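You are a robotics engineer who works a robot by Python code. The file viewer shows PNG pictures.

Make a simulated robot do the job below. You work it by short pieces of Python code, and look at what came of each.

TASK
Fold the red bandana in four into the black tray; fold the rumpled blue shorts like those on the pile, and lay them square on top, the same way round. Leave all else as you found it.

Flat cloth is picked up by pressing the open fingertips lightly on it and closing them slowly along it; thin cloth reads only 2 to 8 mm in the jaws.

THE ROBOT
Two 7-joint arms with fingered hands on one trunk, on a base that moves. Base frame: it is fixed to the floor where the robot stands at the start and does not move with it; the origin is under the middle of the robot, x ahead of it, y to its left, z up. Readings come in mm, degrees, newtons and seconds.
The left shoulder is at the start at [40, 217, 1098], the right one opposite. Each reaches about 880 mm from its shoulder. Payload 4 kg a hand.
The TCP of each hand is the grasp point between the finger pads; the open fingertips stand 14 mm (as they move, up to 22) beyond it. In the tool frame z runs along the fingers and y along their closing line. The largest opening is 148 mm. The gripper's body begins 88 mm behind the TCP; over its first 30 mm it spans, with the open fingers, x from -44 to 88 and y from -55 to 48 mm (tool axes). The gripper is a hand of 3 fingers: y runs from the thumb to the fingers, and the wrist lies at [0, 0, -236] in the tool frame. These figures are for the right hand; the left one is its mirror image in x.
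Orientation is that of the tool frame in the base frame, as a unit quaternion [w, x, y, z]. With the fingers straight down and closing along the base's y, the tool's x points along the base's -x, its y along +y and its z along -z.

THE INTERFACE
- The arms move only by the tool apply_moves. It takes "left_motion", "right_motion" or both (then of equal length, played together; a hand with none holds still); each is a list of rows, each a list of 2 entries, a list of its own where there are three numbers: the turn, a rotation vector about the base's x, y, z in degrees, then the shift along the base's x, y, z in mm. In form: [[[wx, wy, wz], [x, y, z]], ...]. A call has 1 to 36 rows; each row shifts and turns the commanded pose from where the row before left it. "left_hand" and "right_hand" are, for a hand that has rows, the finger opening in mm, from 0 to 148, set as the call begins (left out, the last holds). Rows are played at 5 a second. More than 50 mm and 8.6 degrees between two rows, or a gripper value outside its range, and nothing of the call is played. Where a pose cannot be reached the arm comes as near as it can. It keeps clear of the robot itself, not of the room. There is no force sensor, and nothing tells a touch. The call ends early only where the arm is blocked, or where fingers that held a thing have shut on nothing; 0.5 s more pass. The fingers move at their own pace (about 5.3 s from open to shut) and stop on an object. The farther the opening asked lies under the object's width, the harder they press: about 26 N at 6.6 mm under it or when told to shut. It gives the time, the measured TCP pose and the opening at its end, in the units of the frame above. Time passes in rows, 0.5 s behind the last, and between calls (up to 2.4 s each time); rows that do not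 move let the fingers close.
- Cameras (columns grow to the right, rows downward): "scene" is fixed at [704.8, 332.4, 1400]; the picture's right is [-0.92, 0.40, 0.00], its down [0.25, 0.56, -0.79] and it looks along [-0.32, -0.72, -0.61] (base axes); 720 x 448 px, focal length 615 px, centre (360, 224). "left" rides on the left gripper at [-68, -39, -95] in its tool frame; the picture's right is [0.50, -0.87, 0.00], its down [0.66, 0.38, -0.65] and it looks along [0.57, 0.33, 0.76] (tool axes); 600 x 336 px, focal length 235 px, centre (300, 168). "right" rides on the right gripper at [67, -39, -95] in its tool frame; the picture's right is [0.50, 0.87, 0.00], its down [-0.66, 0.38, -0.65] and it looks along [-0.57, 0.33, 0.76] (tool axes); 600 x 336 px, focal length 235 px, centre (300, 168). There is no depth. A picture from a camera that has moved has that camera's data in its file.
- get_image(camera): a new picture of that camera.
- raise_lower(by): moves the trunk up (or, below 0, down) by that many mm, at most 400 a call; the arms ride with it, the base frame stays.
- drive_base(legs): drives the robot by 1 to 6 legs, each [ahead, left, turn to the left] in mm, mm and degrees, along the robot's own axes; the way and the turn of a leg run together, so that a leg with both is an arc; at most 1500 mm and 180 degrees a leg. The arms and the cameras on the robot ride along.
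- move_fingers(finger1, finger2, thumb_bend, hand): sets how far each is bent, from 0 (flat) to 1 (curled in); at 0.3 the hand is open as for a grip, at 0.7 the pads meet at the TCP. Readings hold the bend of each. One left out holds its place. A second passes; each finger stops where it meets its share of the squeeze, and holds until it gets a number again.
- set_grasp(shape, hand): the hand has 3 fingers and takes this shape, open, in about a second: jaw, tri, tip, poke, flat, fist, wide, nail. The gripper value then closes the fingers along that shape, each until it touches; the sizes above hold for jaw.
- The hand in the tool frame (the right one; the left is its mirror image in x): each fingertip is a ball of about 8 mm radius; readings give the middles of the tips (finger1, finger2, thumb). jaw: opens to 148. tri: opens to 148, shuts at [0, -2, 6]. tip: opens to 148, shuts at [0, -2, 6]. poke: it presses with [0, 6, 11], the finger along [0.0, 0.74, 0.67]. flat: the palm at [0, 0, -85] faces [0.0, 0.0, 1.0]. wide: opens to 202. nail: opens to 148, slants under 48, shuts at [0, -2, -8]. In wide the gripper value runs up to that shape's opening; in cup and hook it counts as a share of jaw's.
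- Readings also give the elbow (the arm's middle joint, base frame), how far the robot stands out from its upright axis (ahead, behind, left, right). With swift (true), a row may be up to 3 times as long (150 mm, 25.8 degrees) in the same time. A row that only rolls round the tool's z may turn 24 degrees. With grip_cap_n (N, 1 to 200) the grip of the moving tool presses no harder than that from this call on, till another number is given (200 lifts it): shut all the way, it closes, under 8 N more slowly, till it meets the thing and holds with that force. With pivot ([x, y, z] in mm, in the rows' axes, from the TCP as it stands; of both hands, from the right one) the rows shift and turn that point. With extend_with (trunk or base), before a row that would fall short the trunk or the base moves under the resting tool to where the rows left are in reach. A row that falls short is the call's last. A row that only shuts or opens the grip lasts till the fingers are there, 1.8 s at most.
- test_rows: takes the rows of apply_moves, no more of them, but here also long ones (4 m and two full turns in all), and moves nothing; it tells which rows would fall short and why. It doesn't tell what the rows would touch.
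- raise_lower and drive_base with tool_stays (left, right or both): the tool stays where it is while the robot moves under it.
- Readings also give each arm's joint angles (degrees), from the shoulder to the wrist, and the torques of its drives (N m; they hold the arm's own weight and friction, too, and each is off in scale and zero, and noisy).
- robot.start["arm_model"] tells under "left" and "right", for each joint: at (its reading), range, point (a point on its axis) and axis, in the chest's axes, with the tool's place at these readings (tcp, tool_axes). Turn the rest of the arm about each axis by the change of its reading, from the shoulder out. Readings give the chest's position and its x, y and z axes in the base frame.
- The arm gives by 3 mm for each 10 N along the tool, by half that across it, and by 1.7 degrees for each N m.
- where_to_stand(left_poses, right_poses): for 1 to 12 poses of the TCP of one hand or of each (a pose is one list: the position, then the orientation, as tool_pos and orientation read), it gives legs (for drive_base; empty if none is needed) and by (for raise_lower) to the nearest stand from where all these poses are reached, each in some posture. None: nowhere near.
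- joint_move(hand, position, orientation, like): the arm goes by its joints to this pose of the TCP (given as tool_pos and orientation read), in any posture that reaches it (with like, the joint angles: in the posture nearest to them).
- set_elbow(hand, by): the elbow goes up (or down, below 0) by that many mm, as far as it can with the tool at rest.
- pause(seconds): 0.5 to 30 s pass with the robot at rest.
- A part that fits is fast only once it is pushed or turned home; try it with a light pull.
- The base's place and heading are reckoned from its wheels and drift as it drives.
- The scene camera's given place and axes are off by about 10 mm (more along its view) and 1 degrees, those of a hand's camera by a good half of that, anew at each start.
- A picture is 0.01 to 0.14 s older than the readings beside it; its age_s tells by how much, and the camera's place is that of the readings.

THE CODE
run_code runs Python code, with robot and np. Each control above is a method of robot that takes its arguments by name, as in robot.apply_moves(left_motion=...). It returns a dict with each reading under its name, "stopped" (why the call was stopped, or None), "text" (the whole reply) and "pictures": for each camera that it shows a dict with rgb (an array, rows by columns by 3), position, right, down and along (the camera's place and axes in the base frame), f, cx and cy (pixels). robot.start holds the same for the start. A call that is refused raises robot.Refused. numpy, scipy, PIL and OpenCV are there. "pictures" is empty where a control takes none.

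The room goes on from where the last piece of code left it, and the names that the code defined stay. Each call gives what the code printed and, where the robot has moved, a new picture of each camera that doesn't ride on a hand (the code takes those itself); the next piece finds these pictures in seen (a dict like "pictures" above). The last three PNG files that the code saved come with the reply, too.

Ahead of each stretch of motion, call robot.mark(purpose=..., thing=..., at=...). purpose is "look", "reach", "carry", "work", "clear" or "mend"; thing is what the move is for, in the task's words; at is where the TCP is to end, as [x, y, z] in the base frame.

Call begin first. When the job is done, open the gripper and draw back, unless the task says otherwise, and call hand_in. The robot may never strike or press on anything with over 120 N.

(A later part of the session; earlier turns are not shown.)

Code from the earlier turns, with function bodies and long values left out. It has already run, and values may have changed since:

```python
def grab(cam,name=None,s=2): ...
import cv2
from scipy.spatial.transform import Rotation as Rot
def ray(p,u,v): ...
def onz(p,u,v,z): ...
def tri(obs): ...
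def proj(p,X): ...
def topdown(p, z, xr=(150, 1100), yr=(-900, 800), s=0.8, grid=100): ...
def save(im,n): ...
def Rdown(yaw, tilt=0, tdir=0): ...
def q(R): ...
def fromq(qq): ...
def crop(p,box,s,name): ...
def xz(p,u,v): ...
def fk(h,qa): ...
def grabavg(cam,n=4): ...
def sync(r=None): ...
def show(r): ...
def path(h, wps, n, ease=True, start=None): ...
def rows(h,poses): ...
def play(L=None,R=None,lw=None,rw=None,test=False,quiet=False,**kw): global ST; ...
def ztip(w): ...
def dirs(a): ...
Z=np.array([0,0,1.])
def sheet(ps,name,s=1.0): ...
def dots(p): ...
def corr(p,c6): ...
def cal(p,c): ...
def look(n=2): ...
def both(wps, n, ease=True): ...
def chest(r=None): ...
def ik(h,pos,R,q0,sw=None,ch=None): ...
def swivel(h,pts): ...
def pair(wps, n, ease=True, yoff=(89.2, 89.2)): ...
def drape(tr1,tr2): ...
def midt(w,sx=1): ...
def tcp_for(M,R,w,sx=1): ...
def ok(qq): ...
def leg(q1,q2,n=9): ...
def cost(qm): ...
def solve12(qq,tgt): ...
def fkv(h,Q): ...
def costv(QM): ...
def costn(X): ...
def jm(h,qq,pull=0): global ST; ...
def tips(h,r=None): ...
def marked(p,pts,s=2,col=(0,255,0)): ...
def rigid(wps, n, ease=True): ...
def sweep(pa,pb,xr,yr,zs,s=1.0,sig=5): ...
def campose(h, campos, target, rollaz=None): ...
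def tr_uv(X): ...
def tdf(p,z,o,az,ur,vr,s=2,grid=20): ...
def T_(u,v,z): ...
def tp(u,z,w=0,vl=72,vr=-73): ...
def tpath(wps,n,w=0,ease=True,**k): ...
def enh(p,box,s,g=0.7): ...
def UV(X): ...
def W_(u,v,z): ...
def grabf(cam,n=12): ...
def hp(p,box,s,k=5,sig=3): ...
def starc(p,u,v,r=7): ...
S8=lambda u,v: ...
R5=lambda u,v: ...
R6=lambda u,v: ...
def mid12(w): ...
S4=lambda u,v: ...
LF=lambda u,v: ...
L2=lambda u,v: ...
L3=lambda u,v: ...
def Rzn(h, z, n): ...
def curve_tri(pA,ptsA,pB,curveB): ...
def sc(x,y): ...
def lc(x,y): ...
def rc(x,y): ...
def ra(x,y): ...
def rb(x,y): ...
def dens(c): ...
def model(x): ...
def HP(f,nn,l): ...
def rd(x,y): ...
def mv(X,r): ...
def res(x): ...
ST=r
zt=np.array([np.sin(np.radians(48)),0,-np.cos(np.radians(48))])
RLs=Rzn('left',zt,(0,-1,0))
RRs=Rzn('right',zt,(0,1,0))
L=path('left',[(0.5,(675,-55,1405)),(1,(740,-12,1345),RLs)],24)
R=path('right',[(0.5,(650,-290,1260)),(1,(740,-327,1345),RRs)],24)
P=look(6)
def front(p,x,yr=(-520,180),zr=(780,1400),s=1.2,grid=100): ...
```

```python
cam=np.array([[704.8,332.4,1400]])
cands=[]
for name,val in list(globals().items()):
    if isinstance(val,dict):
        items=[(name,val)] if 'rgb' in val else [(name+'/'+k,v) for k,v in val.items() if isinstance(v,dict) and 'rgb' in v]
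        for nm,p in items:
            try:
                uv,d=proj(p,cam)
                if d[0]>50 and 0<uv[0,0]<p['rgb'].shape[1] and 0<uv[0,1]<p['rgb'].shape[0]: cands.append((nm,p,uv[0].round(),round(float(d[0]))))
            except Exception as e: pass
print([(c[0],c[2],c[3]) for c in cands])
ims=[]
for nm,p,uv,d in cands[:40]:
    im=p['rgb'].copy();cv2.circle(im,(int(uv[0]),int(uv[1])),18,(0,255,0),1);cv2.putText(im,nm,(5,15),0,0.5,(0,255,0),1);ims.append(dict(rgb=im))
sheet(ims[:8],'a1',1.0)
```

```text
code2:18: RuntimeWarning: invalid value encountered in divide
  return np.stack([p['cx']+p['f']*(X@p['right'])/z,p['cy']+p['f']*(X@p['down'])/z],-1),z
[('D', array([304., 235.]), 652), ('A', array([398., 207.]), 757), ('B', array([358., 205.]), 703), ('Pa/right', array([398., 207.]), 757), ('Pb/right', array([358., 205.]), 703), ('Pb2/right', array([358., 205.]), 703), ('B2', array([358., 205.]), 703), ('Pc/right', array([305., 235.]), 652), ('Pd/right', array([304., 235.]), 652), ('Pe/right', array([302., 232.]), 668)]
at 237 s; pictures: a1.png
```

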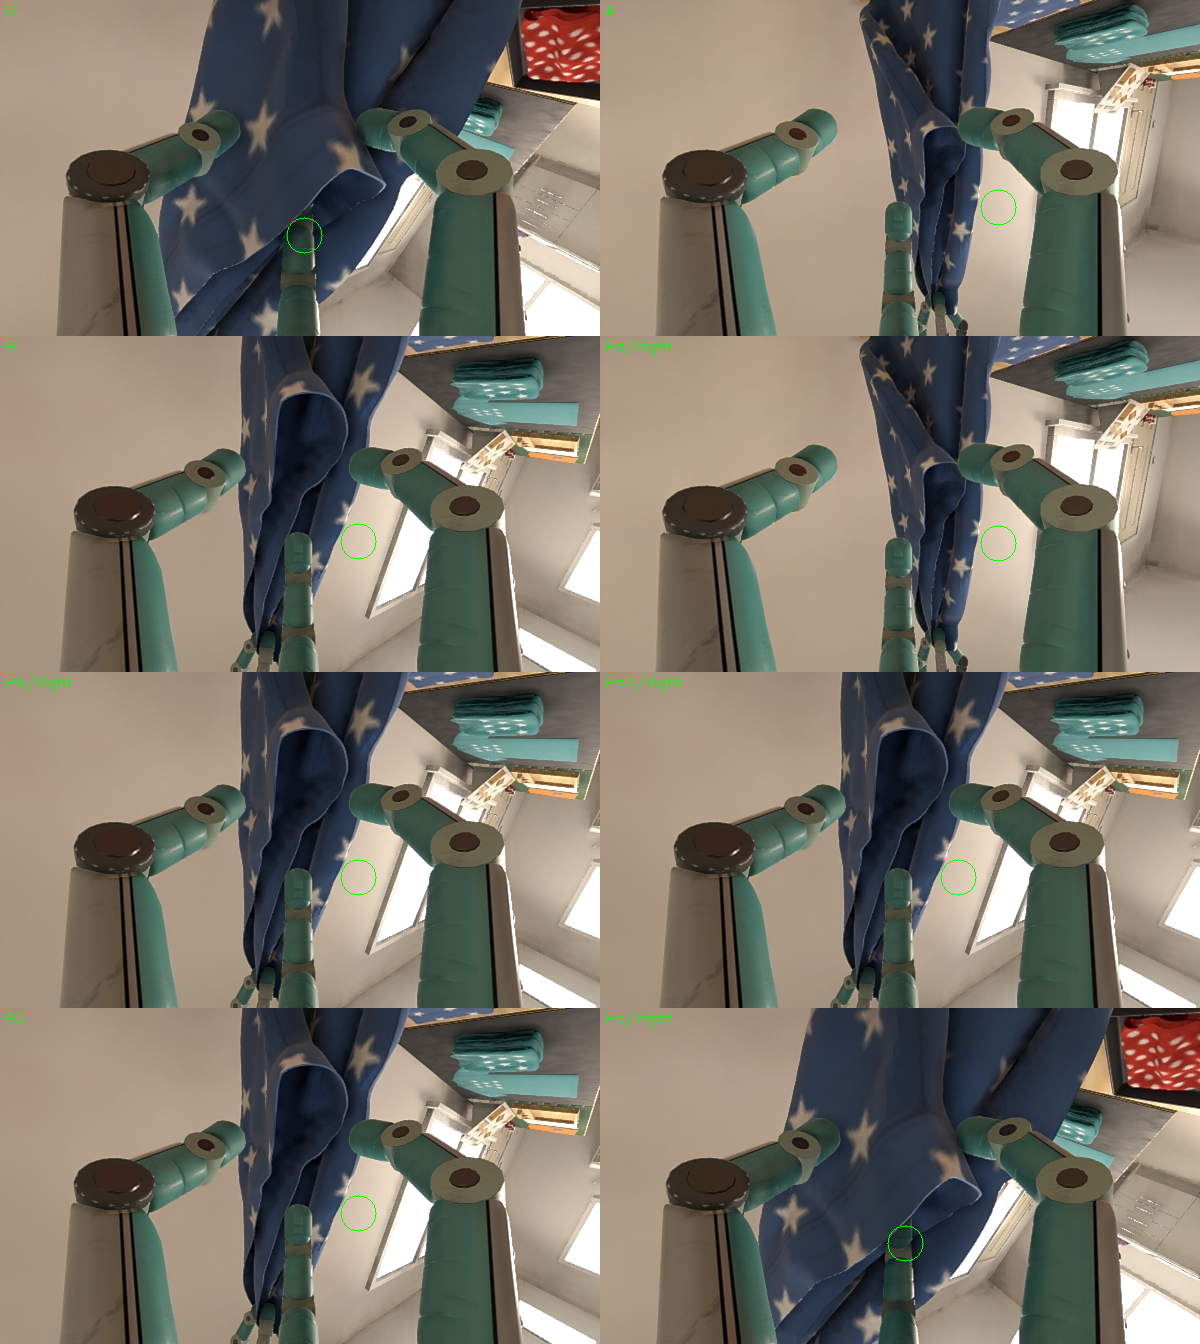

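```python
save(enh(P['scene'],(0,0,300,448),2.4),'a1')
def ra_(x,y): return 260+x/3.2,y/3.2
def la_(x,y): return 100+x/3.5,40+y/3.5
print(tri([(P['scene'],148,252),(P['right'],*ra_(972,68))]))
eL=[la_(*p) for p in [(85,75),(85,140),(130,215),(140,255),(185,295),(195,318),(155,335),(140,400),(157,455),(137,525)]]
_=curve_tri(P['right'],[ra_(*p) for p in [(820,185),(745,280),(690,340),(600,440),(525,578),(545,600),(625,622),(615,690)]],P['left'],eL)
```

```text
(array([ 707.5, -348.6,  861. ]), [1.8, 1.8])
[516.  58.] (array([ 732.6, -296.7,  880.8]), [0.0, 0.0]) [144. 168.]
[493.  88.] (array([ 739.9, -248.7,  891.8]), [0.1, 0.1]) [141. 152.]
[476. 106.] (array([ 745.7, -219.7,  917.1]), [0.0, 0.0]) [142. 145.]
[448. 138.] (array([ 753.7, -174. ,  972. ]), [0.0, 0.0]) [148. 134.]
[424. 181.] (array([755. , -73.1, 983.5]), [0.0, 0.0]) [124.  79.]
[430. 188.] (array([ 726.2, -130.6, 1065.2]), [0.0, 0.0]) [143. 141.]
[455. 194.] (array([ 689.3, -171.8, 1104.2]), [0.1, 0.1]) [139. 189.]
[452. 216.] (array([ 682.6, -155.6, 1126.8]), [4.7, 4.7]) [139. 190.]
at 237 s; pictures: a1.png
```

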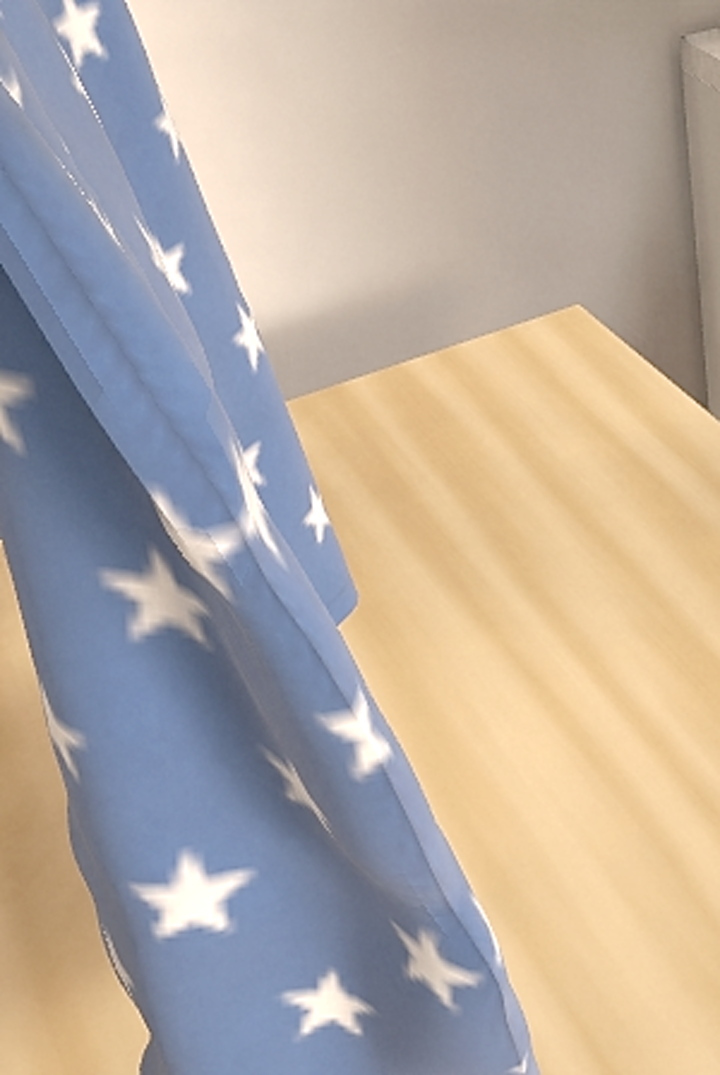

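```python
AZ=8;eu,ev=dirs(AZ);O=np.array([410,-190,0.])
def S_(d,l,z): return O+d*eu+l*ev+Z*z
def Rw(h,tilt): return Rzn(h,eu*np.sin(np.radians(tilt))-Z*np.cos(np.radians(tilt)),-ev if h=='left' else ev)
HW=168
def pair(seq): return [(S_(d,HW,z),Rw('left',t)) for d,z,t in seq],[(S_(d,-HW,z),Rw('right',t)) for d,z,t in seq]
L0=path('left',[(1,S_(335,HW,1345),Rw('left',50))],6);R0=path('right',[(1,S_(335,-HW,1345),Rw('right',50))],6)
seq=[(372,1345,53),(420,1343,57),(465,1328,60),(480,1284,60),(466,1240,58)]
for f in np.linspace(0,1,19)[1:]:
    z=1240+(838-1240)*f;d=466+(35-466)*(f+0.2*f*(1-f));seq.append((d,z,58+(12-58)*f**1.5))
L1,R1=pair(seq)
r=play(L0+L1,R0+R1,test=True)
print(np.round(seq))
```

```text
left_motion 29 max step 48.0 4.0
right_motion 29 max step 48.0 4.0
every row is in reach
left fingertips at the last pose, as now bent (base frame): [[411.0, -17.0, 830.0], [424.0, -29.0, 830.0], [427.0, -16.0, 833.0]]
right fingertips at the last pose, as now bent (base frame): [[463.0, -357.0, 829.0], [468.0, -345.0, 831.0], [478.0, -356.0, 834.0]]
[[ 372. 1345.   53.]
 [ 420. 1343.   57.]
 [ 465. 1328.   60.]
 [ 480. 1284.   60.]
 [ 466. 1240.   58.]
 [ 438. 1218.   57.]
 [ 410. 1195.   56.]
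 [ 382. 1173.   55.]
 [ 355. 1151.   53.]
 [ 329. 1128.   51.]
 [ 303. 1106.   49.]
 [ 278. 1084.   47.]
 [ 253. 1061.   44.]
 [ 229. 1039.   42.]
 [ 205. 1017.   39.]
 [ 182.  994.   36.]
 [ 160.  972.   33.]
 [ 137.  950.   30.]
 [ 116.  927.   26.]
 [  95.  905.   23.]
 [  74.  883.   19.]
 [  54.  860.   16.]
 [  35.  838.   12.]]
at 237 s; pictures: scene
```

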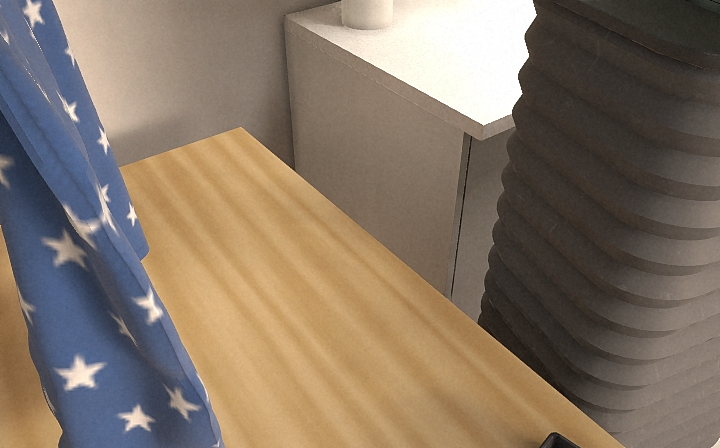

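```python
robot.mark(purpose='work',thing='blue shorts: draw the waistband taut',at=[float(x) for x in S_(335,0,1345)])
r=play(L0,R0)
P=look(4)
sheet([P['left'],P['right']],'a0',1.5)
```

```text
t 238.5 stopped None base [50.5, -114.5, -0.0] chest [61.6, -118.3, 1317.1]
left [716.9, 16.6, 1344.9] err [-1.5 -6.4 -0.1] rot [ 0.   0.  -0.8] w 0.0 [0.68, 0.68, 0.7] tips [[-7.9, 8.2, 7.4], [7.8, 5.5, 8.6], [0.5, -5.7, 6.6]]
   q [123.3, 26.0, -106.3, 95.0, -135.5, 87.8, 84.1] tau [19.1, 4.76, 1.93, -5.94, -1.51, 2.0, 0.06] elb [384.0, 233.0, 1498.0]
right [764.7, -303.2, 1345.3] err [-0.4  6.5  0.3] rot [0.2 0.2 0.9] w 0.0 [0.69, 0.69, 0.7] tips [[7.0, 5.9, 7.9], [-6.0, 4.9, 9.1], [0.1, -7.5, 7.5]]
   q [104.0, 35.1, -78.5, 85.2, -138.8, 86.4, 48.2] tau [15.51, 6.48, 4.45, -5.31, -3.35, 0.18, 0.0] elb [399.0, -520.0, 1400.0]
at 240 s; pictures: scene, a0.png
```

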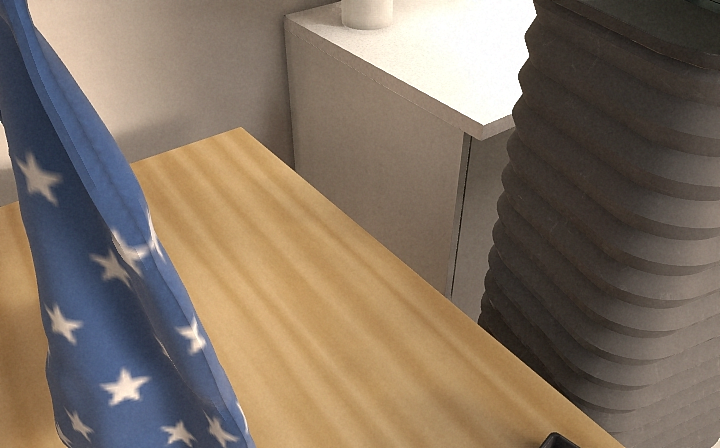

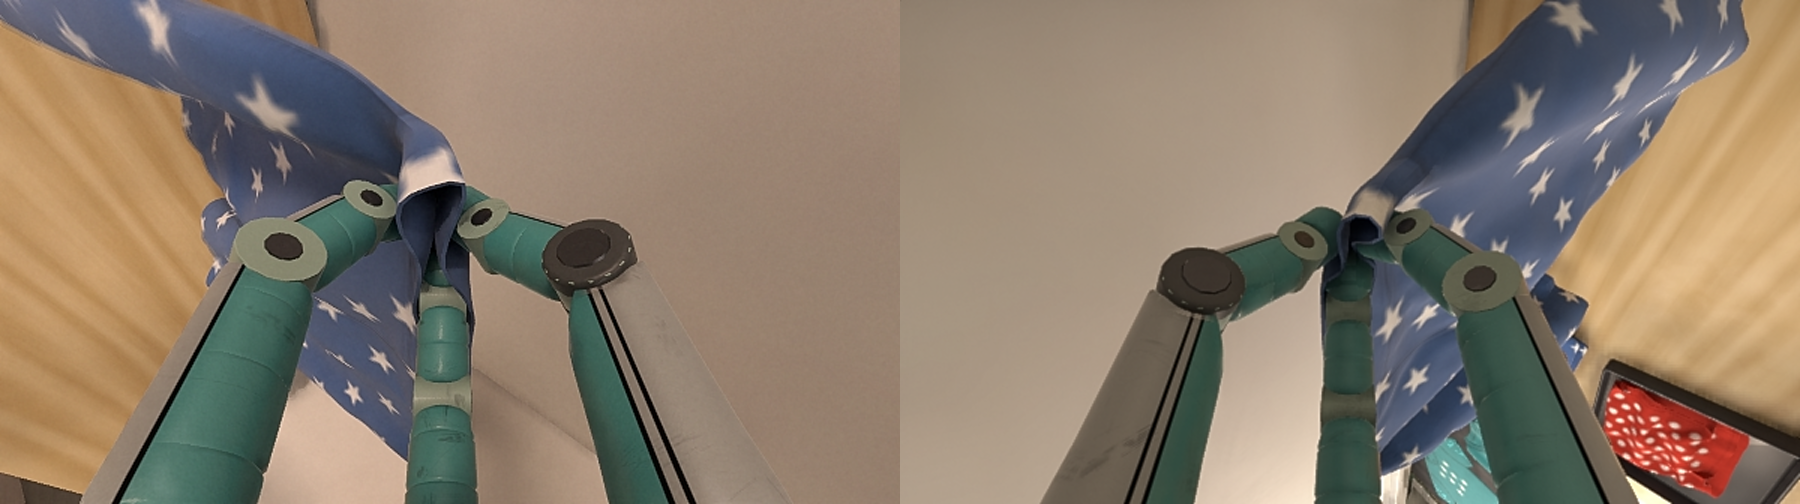

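```python
HW=161.5
L1,R1=pair(seq)
robot.mark(purpose='work',thing='blue shorts: lay them out flat on the table',at=[float(x) for x in S_(137,0,950)])
r=play(L1[:18],R1[:18])
P=look(4)
sheet([P['left'],P['right']],'a0',1.5)
```

```text
t 244.7 stopped None base [50.5, -114.5, -0.0] chest [60.6, -118.7, 1318.0]
left [522.8, -14.1, 950.6] err [-0.8 -3.2  0.9] rot [-0.2 -0.2 -0.4] w 0.0 [0.68, 0.68, 0.7] tips [[-8.7, 6.7, 6.9], [7.8, 5.5, 8.6], [0.5, -5.7, 6.6]]
   q [92.4, 19.5, -128.5, 122.8, -164.6, 87.8, 132.5] tau [16.03, 1.61, 2.73, 0.15, 0.49, 1.03, -0.04] elb [447.0, 198.0, 1315.0]
right [568.4, -328.8, 950.5] err [-0.2  2.   0.8] rot [ 0.1 -0.   0.4] w 0.0 [0.69, 0.69, 0.7] tips [[7.0, 5.9, 7.9], [-5.8, 3.6, 8.7], [0.1, -7.5, 7.5]]
   q [66.3, 49.7, -91.1, 118.5, -164.5, 80.8, 77.1] tau [11.85, 4.62, 4.45, 0.26, -1.12, 0.73, 0.07] elb [331.0, -593.0, 1214.0]
at 245 s; pictures: scene, a0.png
```

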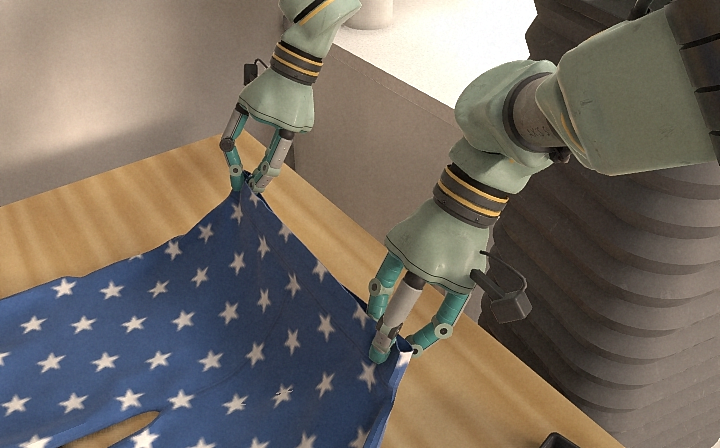

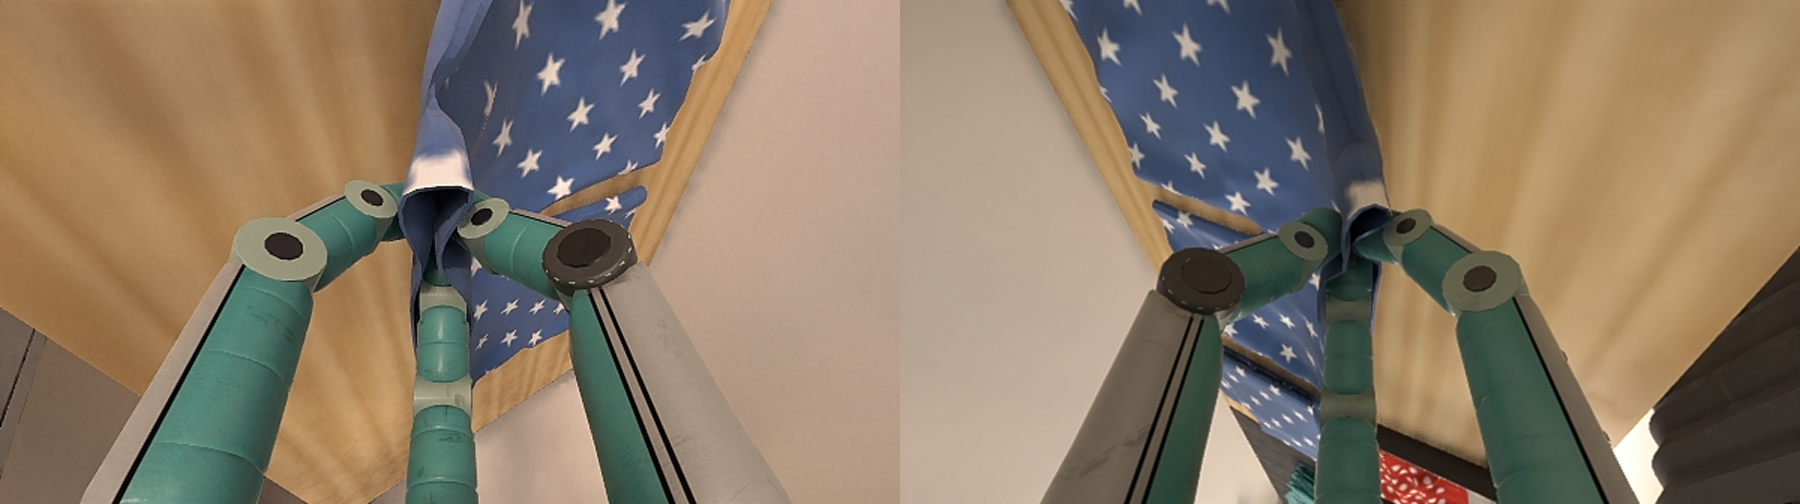

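```python
ims=[tdf(P[c],803,O,AZ,(-60,620),(-380,380),0.8,50) for c in ['scene','left','right']]
save(np.hstack(ims),'a1')
```

```text
at 245 s; pictures: a1.png
```

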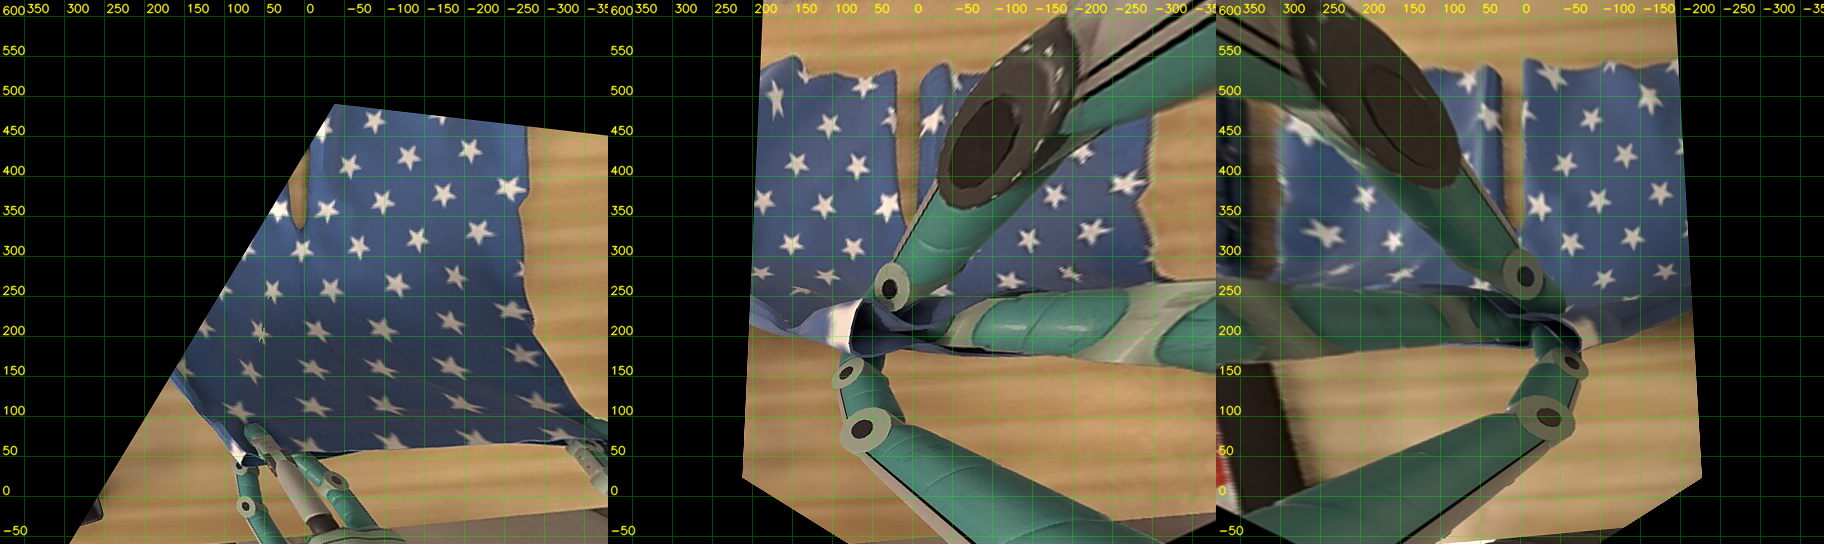

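```python
seq2=[(114,927,26),(91,904,22),(69,882,18),(49,860,15),(34,842,12),(28,832,10)]
L1,R1=pair(seq2)
seq3=[(28,832,10)]*4+[(24,836,9),(18,846,8),(12,862,6),(10,882,5),(12,900,5)]
L2,R2=pair(seq3)
r=play(L1+L2,R1+R2,test=True)
```

```text
left_motion 15 max step 32.6 4.0
right_motion 15 max step 32.6 4.0
every row is in reach
left fingertips at the last pose, as now bent (base frame): [[389.0, -28.0, 893.0], [401.0, -39.0, 891.0], [404.0, -26.0, 894.0]]
right fingertips at the last pose, as now bent (base frame): [[437.0, -353.0, 892.0], [444.0, -342.0, 892.0], [453.0, -352.0, 894.0]]
at 245 s; pictures: scene
```

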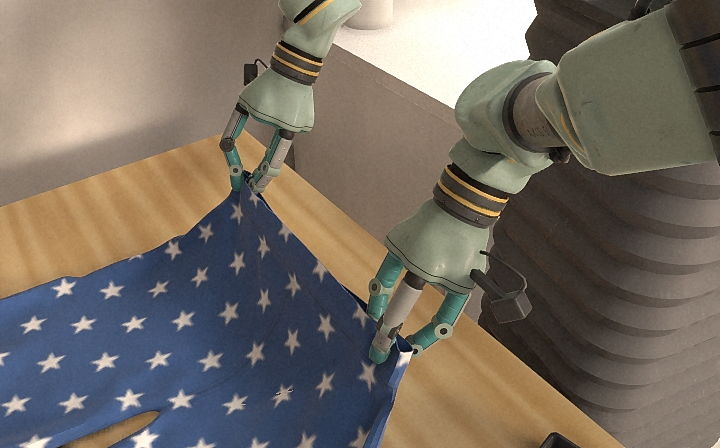

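```python
robot.mark(purpose='work',thing='blue shorts: lay them out flat on the table',at=[float(x) for x in S_(28,0,832)])
r=play(L1,R1)
P=look(3)
sheet([P['left'],P['right']],'a0',1.5)
ims=[tdf(P[c],803,O,AZ,(-60,620),(-380,380),0.8,50) for c in ['scene']]
save(np.hstack(ims),'a1')
```

```text
t 246.7 stopped None base [50.5, -114.5, -0.0] chest [60.2, -118.7, 1317.7]
left [415.0, -29.4, 833.9] err [-0.3 -3.2  1.9] rot [-0.3 -0.5 -0.1] w 0.0 [0.68, 0.68, 0.7] tips [[-8.7, 6.7, 6.9], [7.8, 5.5, 8.6], [0.5, -5.7, 6.6]]
   q [76.3, 18.8, -128.0, 117.1, -157.3, 78.5, 132.4] tau [14.28, 1.62, 1.44, 1.27, 0.76, 1.03, -0.04] elb [434.0, 194.0, 1217.0]
right [461.0, -344.4, 834.4] err [0.8 1.6 2.4] rot [ 0.2 -0.2  0.4] w 0.0 [0.69, 0.69, 0.7] tips [[7.3, 6.2, 7.4], [-5.8, 3.6, 8.7], [0.1, -7.5, 7.5]]
   q [56.0, 48.9, -95.4, 114.2, -157.3, 80.1, 74.1] tau [9.27, 5.81, 3.17, 0.3, -0.66, 0.93, 0.02] elb [311.0, -590.0, 1169.0]
at 247 s; pictures: scene, a0.png, a1.png
```

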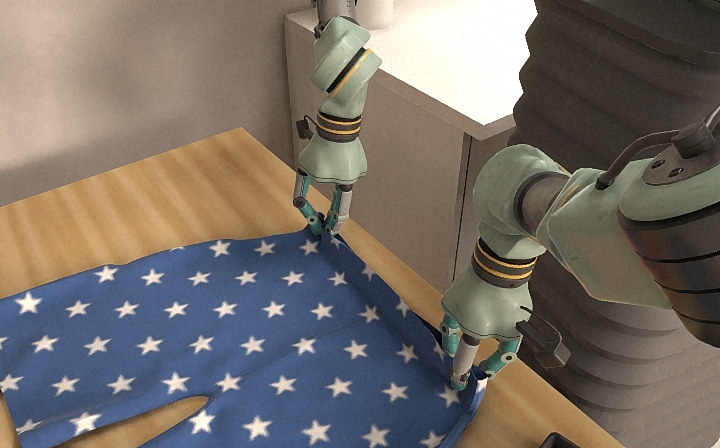

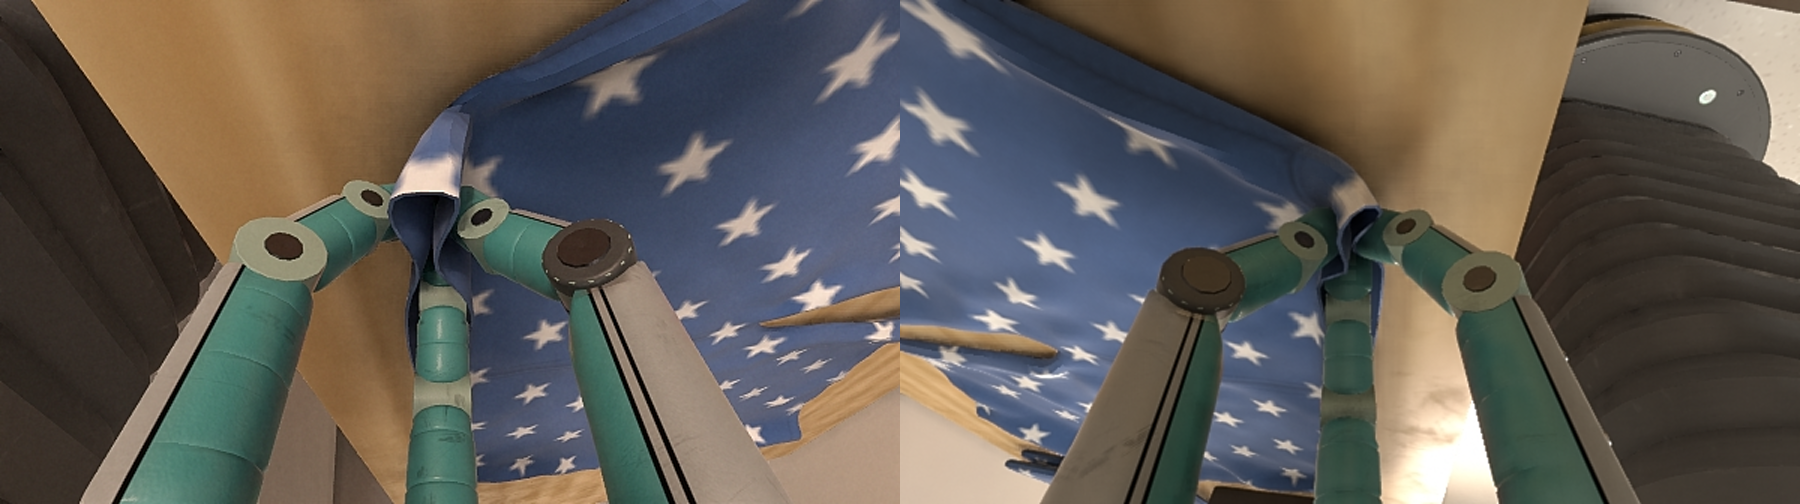

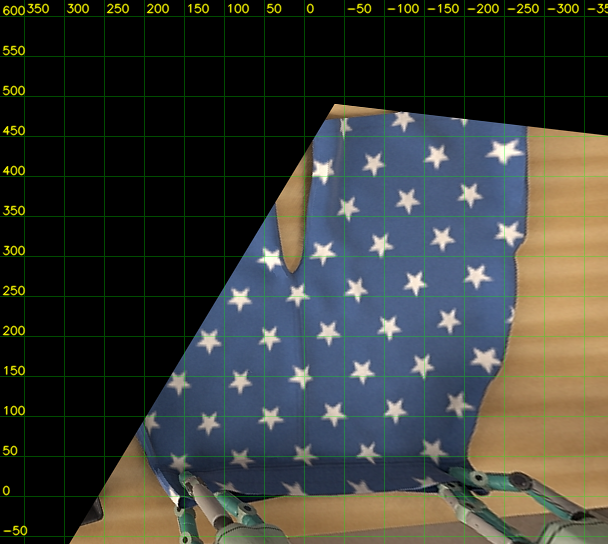

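```python
robot.mark(purpose='clear',thing='blue shorts',at=[float(x) for x in S_(12,0,900)])
r=play(L2,R2,lw=34,rw=34)
P=look(5);Pf=P
sheet([P['left'],P['right']],'a0',1.5)
save(tdf(P['scene'],804,O,AZ,(-60,500),(-320,260),1.8,50),'a1')
```

```text
t 250.8 stopped None base [50.5, -114.5, -0.0] chest [59.9, -118.8, 1318.3]
left [398.9, -29.4, 900.2] err [-0.5 -1.   0.2] rot [0.2 0.  0. ] w 33.1 [0.61, 0.61, 0.61] tips [[-20.7, 12.0, 6.0], [21.1, 11.8, 6.4], [0.0, -25.5, 5.7]]
   q [84.0, 21.0, -123.6, 125.1, -144.9, 80.5, 128.8] tau [15.57, -1.24, 4.67, 0.8, 0.0, -0.01, -0.04] elb [441.0, 206.0, 1266.0]
right [444.7, -349.3, 900.8] err [ 0.3 -1.   0.8] rot [ 0.3 -0.   0.2] w 33.6 [0.61, 0.61, 0.61] tips [[21.7, 12.0, 5.8], [-21.1, 12.0, 6.6], [0.3, -25.0, 6.2]]
   q [65.2, 51.8, -95.6, 121.9, -148.0, 89.4, 70.4] tau [9.77, 2.93, 4.5, 1.57, -0.16, -0.06, 0.01] elb [319.0, -603.0, 1212.0]
at 251 s; pictures: scene, a0.png, a1.png
```

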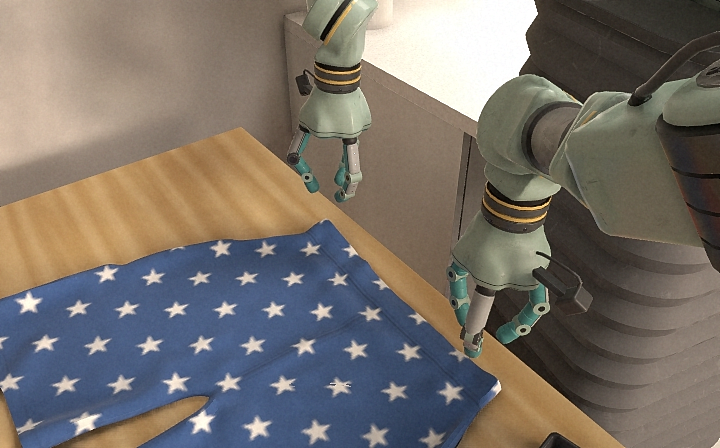

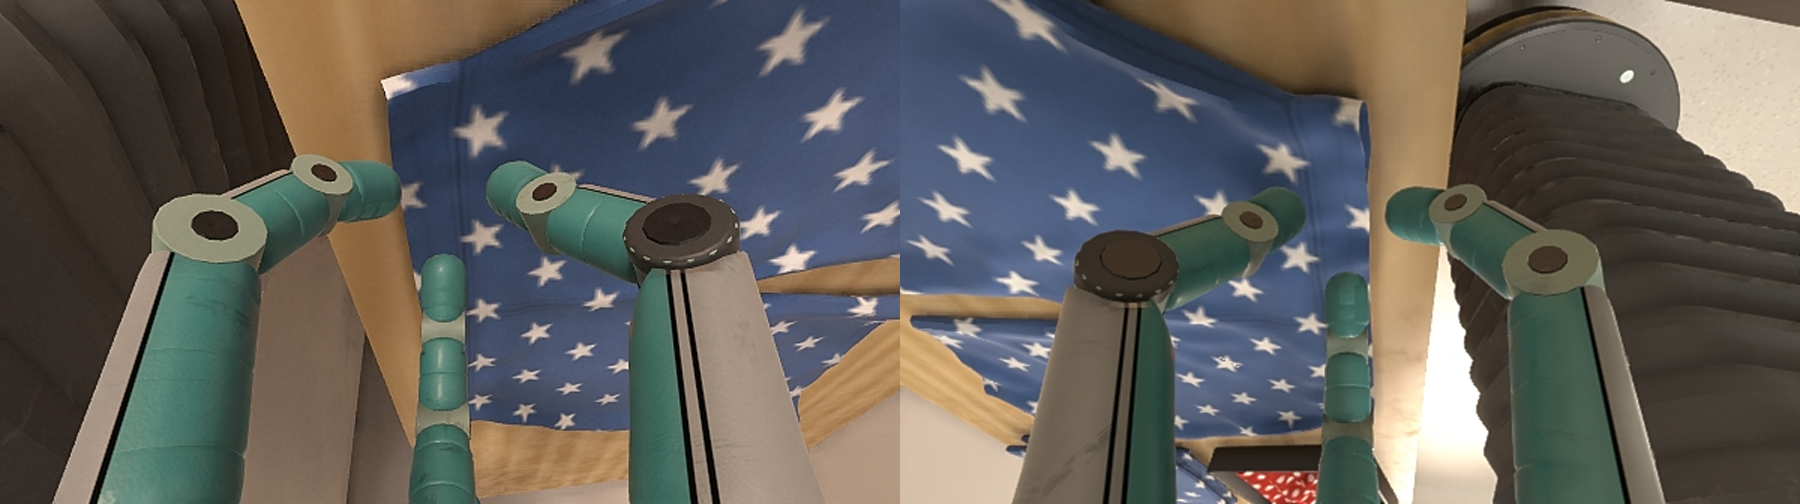

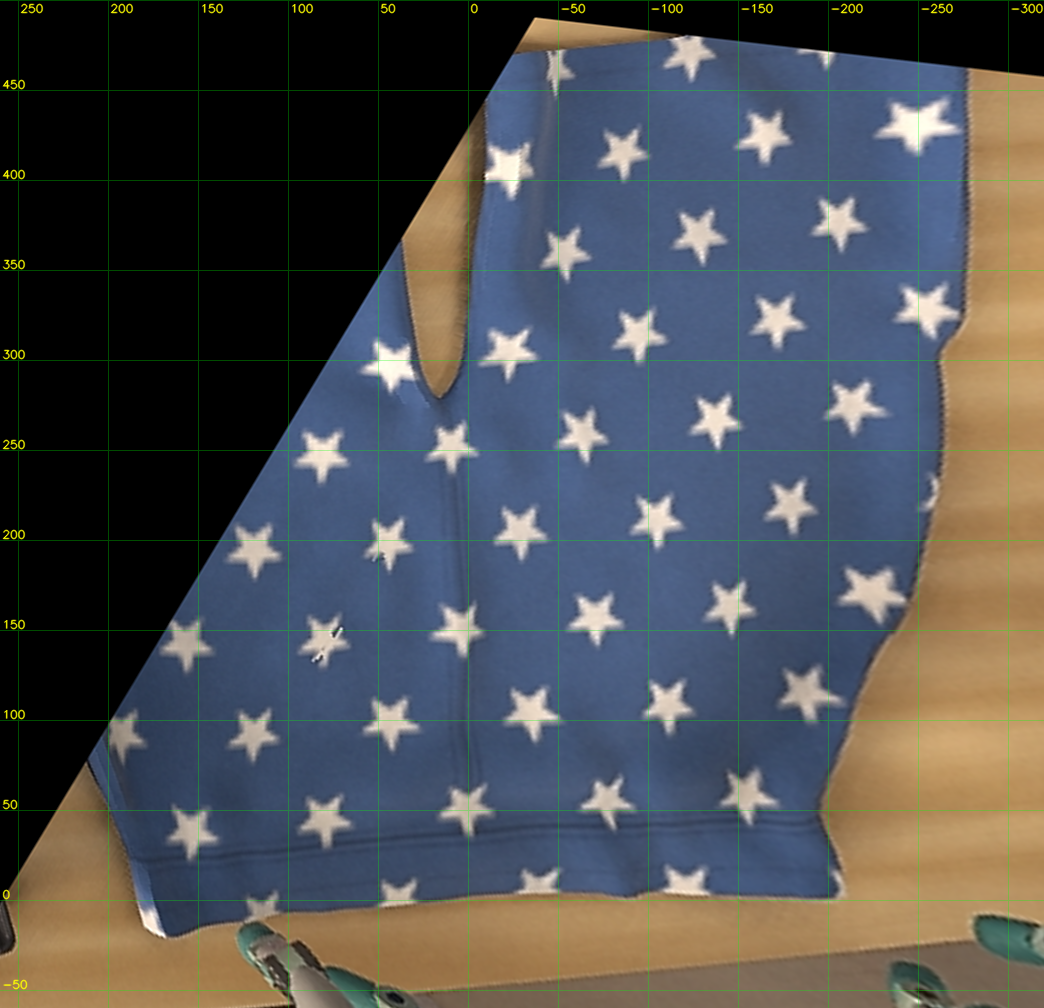

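```python
save(np.hstack([tdf(P[c],805,O,AZ,(-60,560),(-340,340),1.35,50) for c in ['left','right']]),'a1')
print(ST['text'])
```

```text
time: 250.8
left_tool_pos: [398.9, -29.4, 900.2]
left_orientation: [-0.026, 0.898, -0.438, 0.035]
left_width: 33.1
left_shape: jaw
left_bend: [0.61, 0.61, 0.61]
left_fingertips: [[-20.7, 12.0, 6.0], [21.1, 11.8, 6.4], [0.0, -25.5, 5.7]]
left_joint angles: [84.0, 21.0, -123.6, 125.1, -144.9, 80.5, 128.8]
left_joint torques: [15.57, -1.24, 4.67, 0.8, 0.0, -0.01, -0.04]
left_elbow: [441.0, 206.0, 1266.0]
right_tool_pos: [444.7, -349.3, 900.8]
right_orientation: [0.041, -0.56, 0.827, -0.017]
right_width: 33.6
right_shape: jaw
right_bend: [0.61, 0.61, 0.61]
right_fingertips: [[21.7, 12.0, 5.8], [-21.1, 12.0, 6.6], [0.3, -25.0, 6.2]]
right_joint angles: [65.2, 51.8, -95.6, 121.9, -148.0, 89.4, 70.4]
right_joint torques: [9.77, 2.93, 4.5, 1.57, -0.16, -0.06, 0.01]
right_elbow: [319.0, -603.0, 1212.0]
left joints allow a turn about the tool's z of: [330.0, -70.0]
right joints allow a turn about the tool's z of: [120.0, -270.0]
trunk travel left (down, up): [-489.0, 17.0]
robot x, y, heading: [50.5, -114.5, -0.0]
stands out: [460.0, 280.0, 400.0, 550.0]
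chest position: [59.9, -118.8, 1318.3]
chest axes: [[1.0, -0.0002, -0.0041], [0.0002, 1.0, 0.0008], [0.0041, -0.0009, 1.0]]
at 251 s; pictures: a1.png
```

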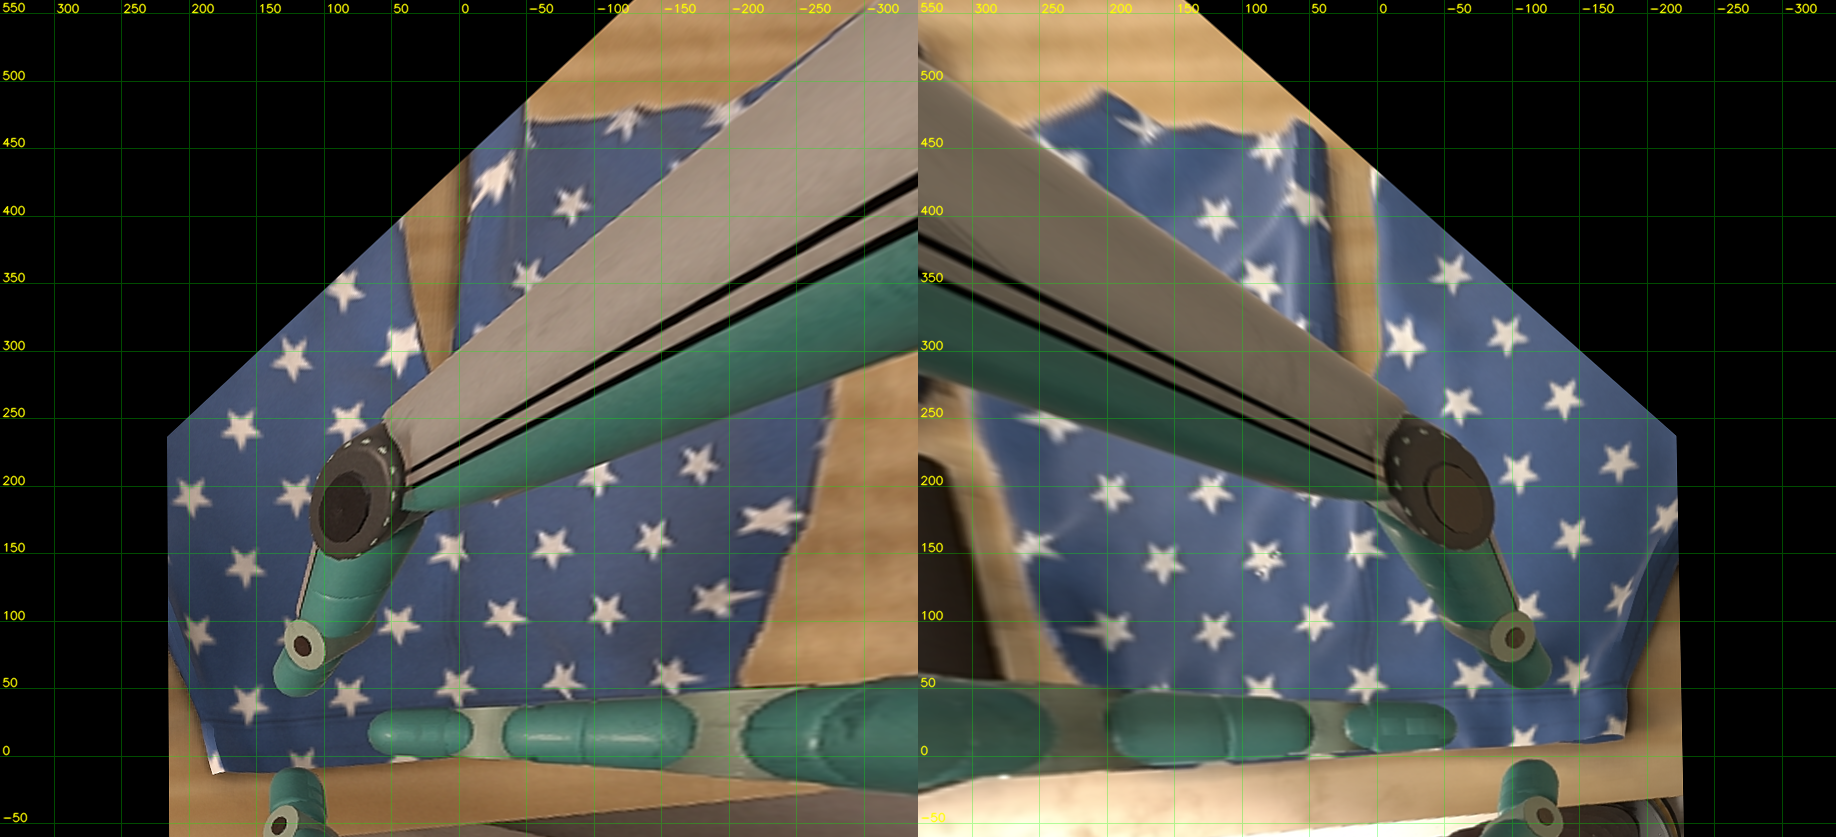

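```python
robot.mark(purpose='reach',thing='centre line of the blue shorts',at=[float(x) for x in S_(415,16,816)])
r=robot.raise_lower(by=-270,tool_stays='both');ST=r;show(r)
def Rz1(h,z,f1):
    z=np.array(z,float);z/=np.linalg.norm(z);n=np.array(f1,float);n=n-z*(n@z);n/=np.linalg.norm(n)
    nt=np.array([-0.866 if h=='left' else 0.866,0.5,0]);nt/=np.linalg.norm(nt)
    return Rot.from_matrix(np.stack([n,np.cross(z,n),z],1)@np.stack([nt,np.cross(Z,nt),Z],1).T)
def zl(t,az): return dirs(az)[0]*np.sin(np.radians(t))-Z*np.cos(np.radians(t))
AC=AZ+2.5
RLh=Rz1('left',zl(53,AC),dirs(AC)[0]+Z);RRc=Rz1('right',zl(20,AC),dirs(AC)[0]+Z*0.3)
ML=S_(412,16,808);MR=S_(24,-1,808.5)
wL,wR=108,58
L=path('left',[(0.5,S_(190,90,930)),(1,tcp_for(ML+Z*45-eu*15,RLh,wL,1),RLh)],26)
R=path('right',[(0.5,S_(20,-80,900)),(1,tcp_for(MR+Z*45,RRc,wR,-1),RRc)],26)
r=play(L,R,test=True)
r=play(L+path('left',[(1,tcp_for(ML,RLh,wL,1))],3,start=L[-1])+[(tcp_for(ML,RLh,0,1),RLh)],R+path('right',[(1,tcp_for(MR,RRc,wR,-1))],3,start=R[-1])+[(tcp_for(MR,RRc,0,-1),RRc)],test=True)
```

```text
t 255.1 stopped None base [50.5, -114.5, -0.0] chest [58.7, -118.5, 1051.2]
left [399.1, -30.2, 901.2] err [-0.3 -1.8  1.2] rot [ 0.2  0.  -0.1] w 33.1 [0.61, 0.61, 0.61] tips [[-20.2, 13.1, 6.2], [21.1, 11.8, 6.4], [0.0, -25.5, 5.7]]
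   q [116.1, 27.1, -100.4, 133.2, -104.3, 93.1, 112.9] tau [14.65, -1.13, 4.79, -2.82, -0.05, 0.15, -0.03] elb [401.0, 239.0, 1196.0]
right [444.7, -349.4, 901.8] err [ 0.3 -1.1  1.8] rot [0.5 0.1 0.3] w 33.6 [0.61, 0.61, 0.61] tips [[21.7, 12.0, 5.8], [-21.1, 12.0, 6.6], [0.3, -25.0, 6.2]]
   q [100.1, 54.3, -83.8, 129.6, -119.9, 116.7, 58.7] tau [10.56, -2.58, 4.66, -1.49, -0.2, 0.06, 0.03] elb [328.0, -613.0, 1097.0]
left_motion 26 max step 21.4 7.4
right_motion 26 max step 8.1 7.5
every row is in reach
left fingertips at the last pose, as now bent (base frame): [[833.0, -113.0, 898.0], [808.0, -98.0, 868.0], [815.0, -139.0, 868.0]]
right fingertips at the last pose, as now bent (base frame): [[474.0, -181.0, 869.0], [444.0, -208.0, 856.0], [436.0, -167.0, 856.0]]
left_motion 30 max step 27.0 7.4
right_motion 30 max step 18.7 7.5
every row is in reach
left fingertips at the last pose, as now bent (base frame): [[832.0, -114.0, 831.0], [806.0, -99.0, 802.0], [814.0, -140.0, 802.0]]
right fingertips at the last pose, as now bent (base frame): [[460.0, -184.0, 819.0], [430.0, -211.0, 806.0], [422.0, -169.0, 806.0]]
at 255 s; pictures: scene
```

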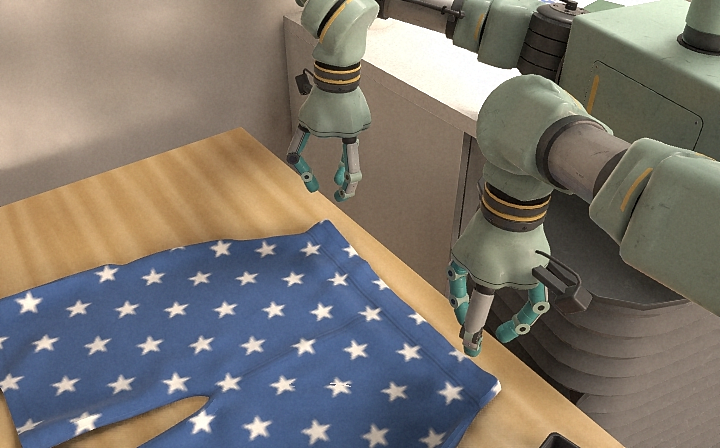

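```python
robot.mark(purpose='reach',thing='centre line of the blue shorts',at=[float(x) for x in L[-1][0]])
r=play(L,R,lw=wL,rw=wR)
P=look(5)
sheet([P['left'],P['right']],'a0',1.5)
def tdm(p,z,ur,vr,s,pts,grid=20):
    im=tdf(p,z,O,AZ,ur,vr,s,grid)
    for x in pts:
        d=(x-O)@eu;l=(x-O)@ev;cv2.circle(im,(int((vr[1]-l)*s),int((ur[1]-d)*s)),int(8*s),(255,0,0),1)
    return im
def pairpts(M,R,w): 
    a=np.cross(R.apply(Z),Z);a/=np.linalg.norm(a);return [M+a*0.866*(8+w/2),M-a*0.866*(8+w/2)]
save(np.hstack([tdm(P['left'],805,(290,510),(-100,130),3.2,pairpts(ML,RLh,wL)),tdm(P['right'],804,(-40,180),(-115,115),3.2,pairpts(MR,RRc,wR))]),'a1')
```

```text
t 261.1 stopped None base [50.5, -114.5, -0.0] chest [59.6, -118.6, 1047.8]
left [814.3, -117.8, 881.2] err [-0.2 -1.4 -0.2] rot [-0.  -0.  -0.1] w 105.8 [0.41, 0.41, 0.42] tips [[-53.6, 31.1, 6.1], [53.1, 30.8, 5.9], [-0.3, -61.6, 5.8]]
   q [105.1, -5.1, -127.8, 61.1, -133.6, 64.8, -41.5] tau [20.95, 1.22, 3.92, -4.51, -0.5, -0.15, -0.01] elb [449.0, 43.0, 1125.0]
right [449.0, -186.1, 866.7] err [ 0.  -1.2  1.2] rot [-0.2  0.1 -0.1] w 58.0 [0.54, 0.54, 0.54] tips [[32.7, 19.7, 6.1], [-31.5, 18.1, 6.0], [-0.7, -37.2, 5.8]]
   q [111.2, 25.1, -103.9, 136.5, -127.6, 91.8, -44.8] tau [11.35, -1.2, 4.19, -1.38, -0.46, -0.03, 0.06] elb [417.0, -463.0, 1166.0]
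at 261 s; pictures: scene, a0.png, a1.png
```

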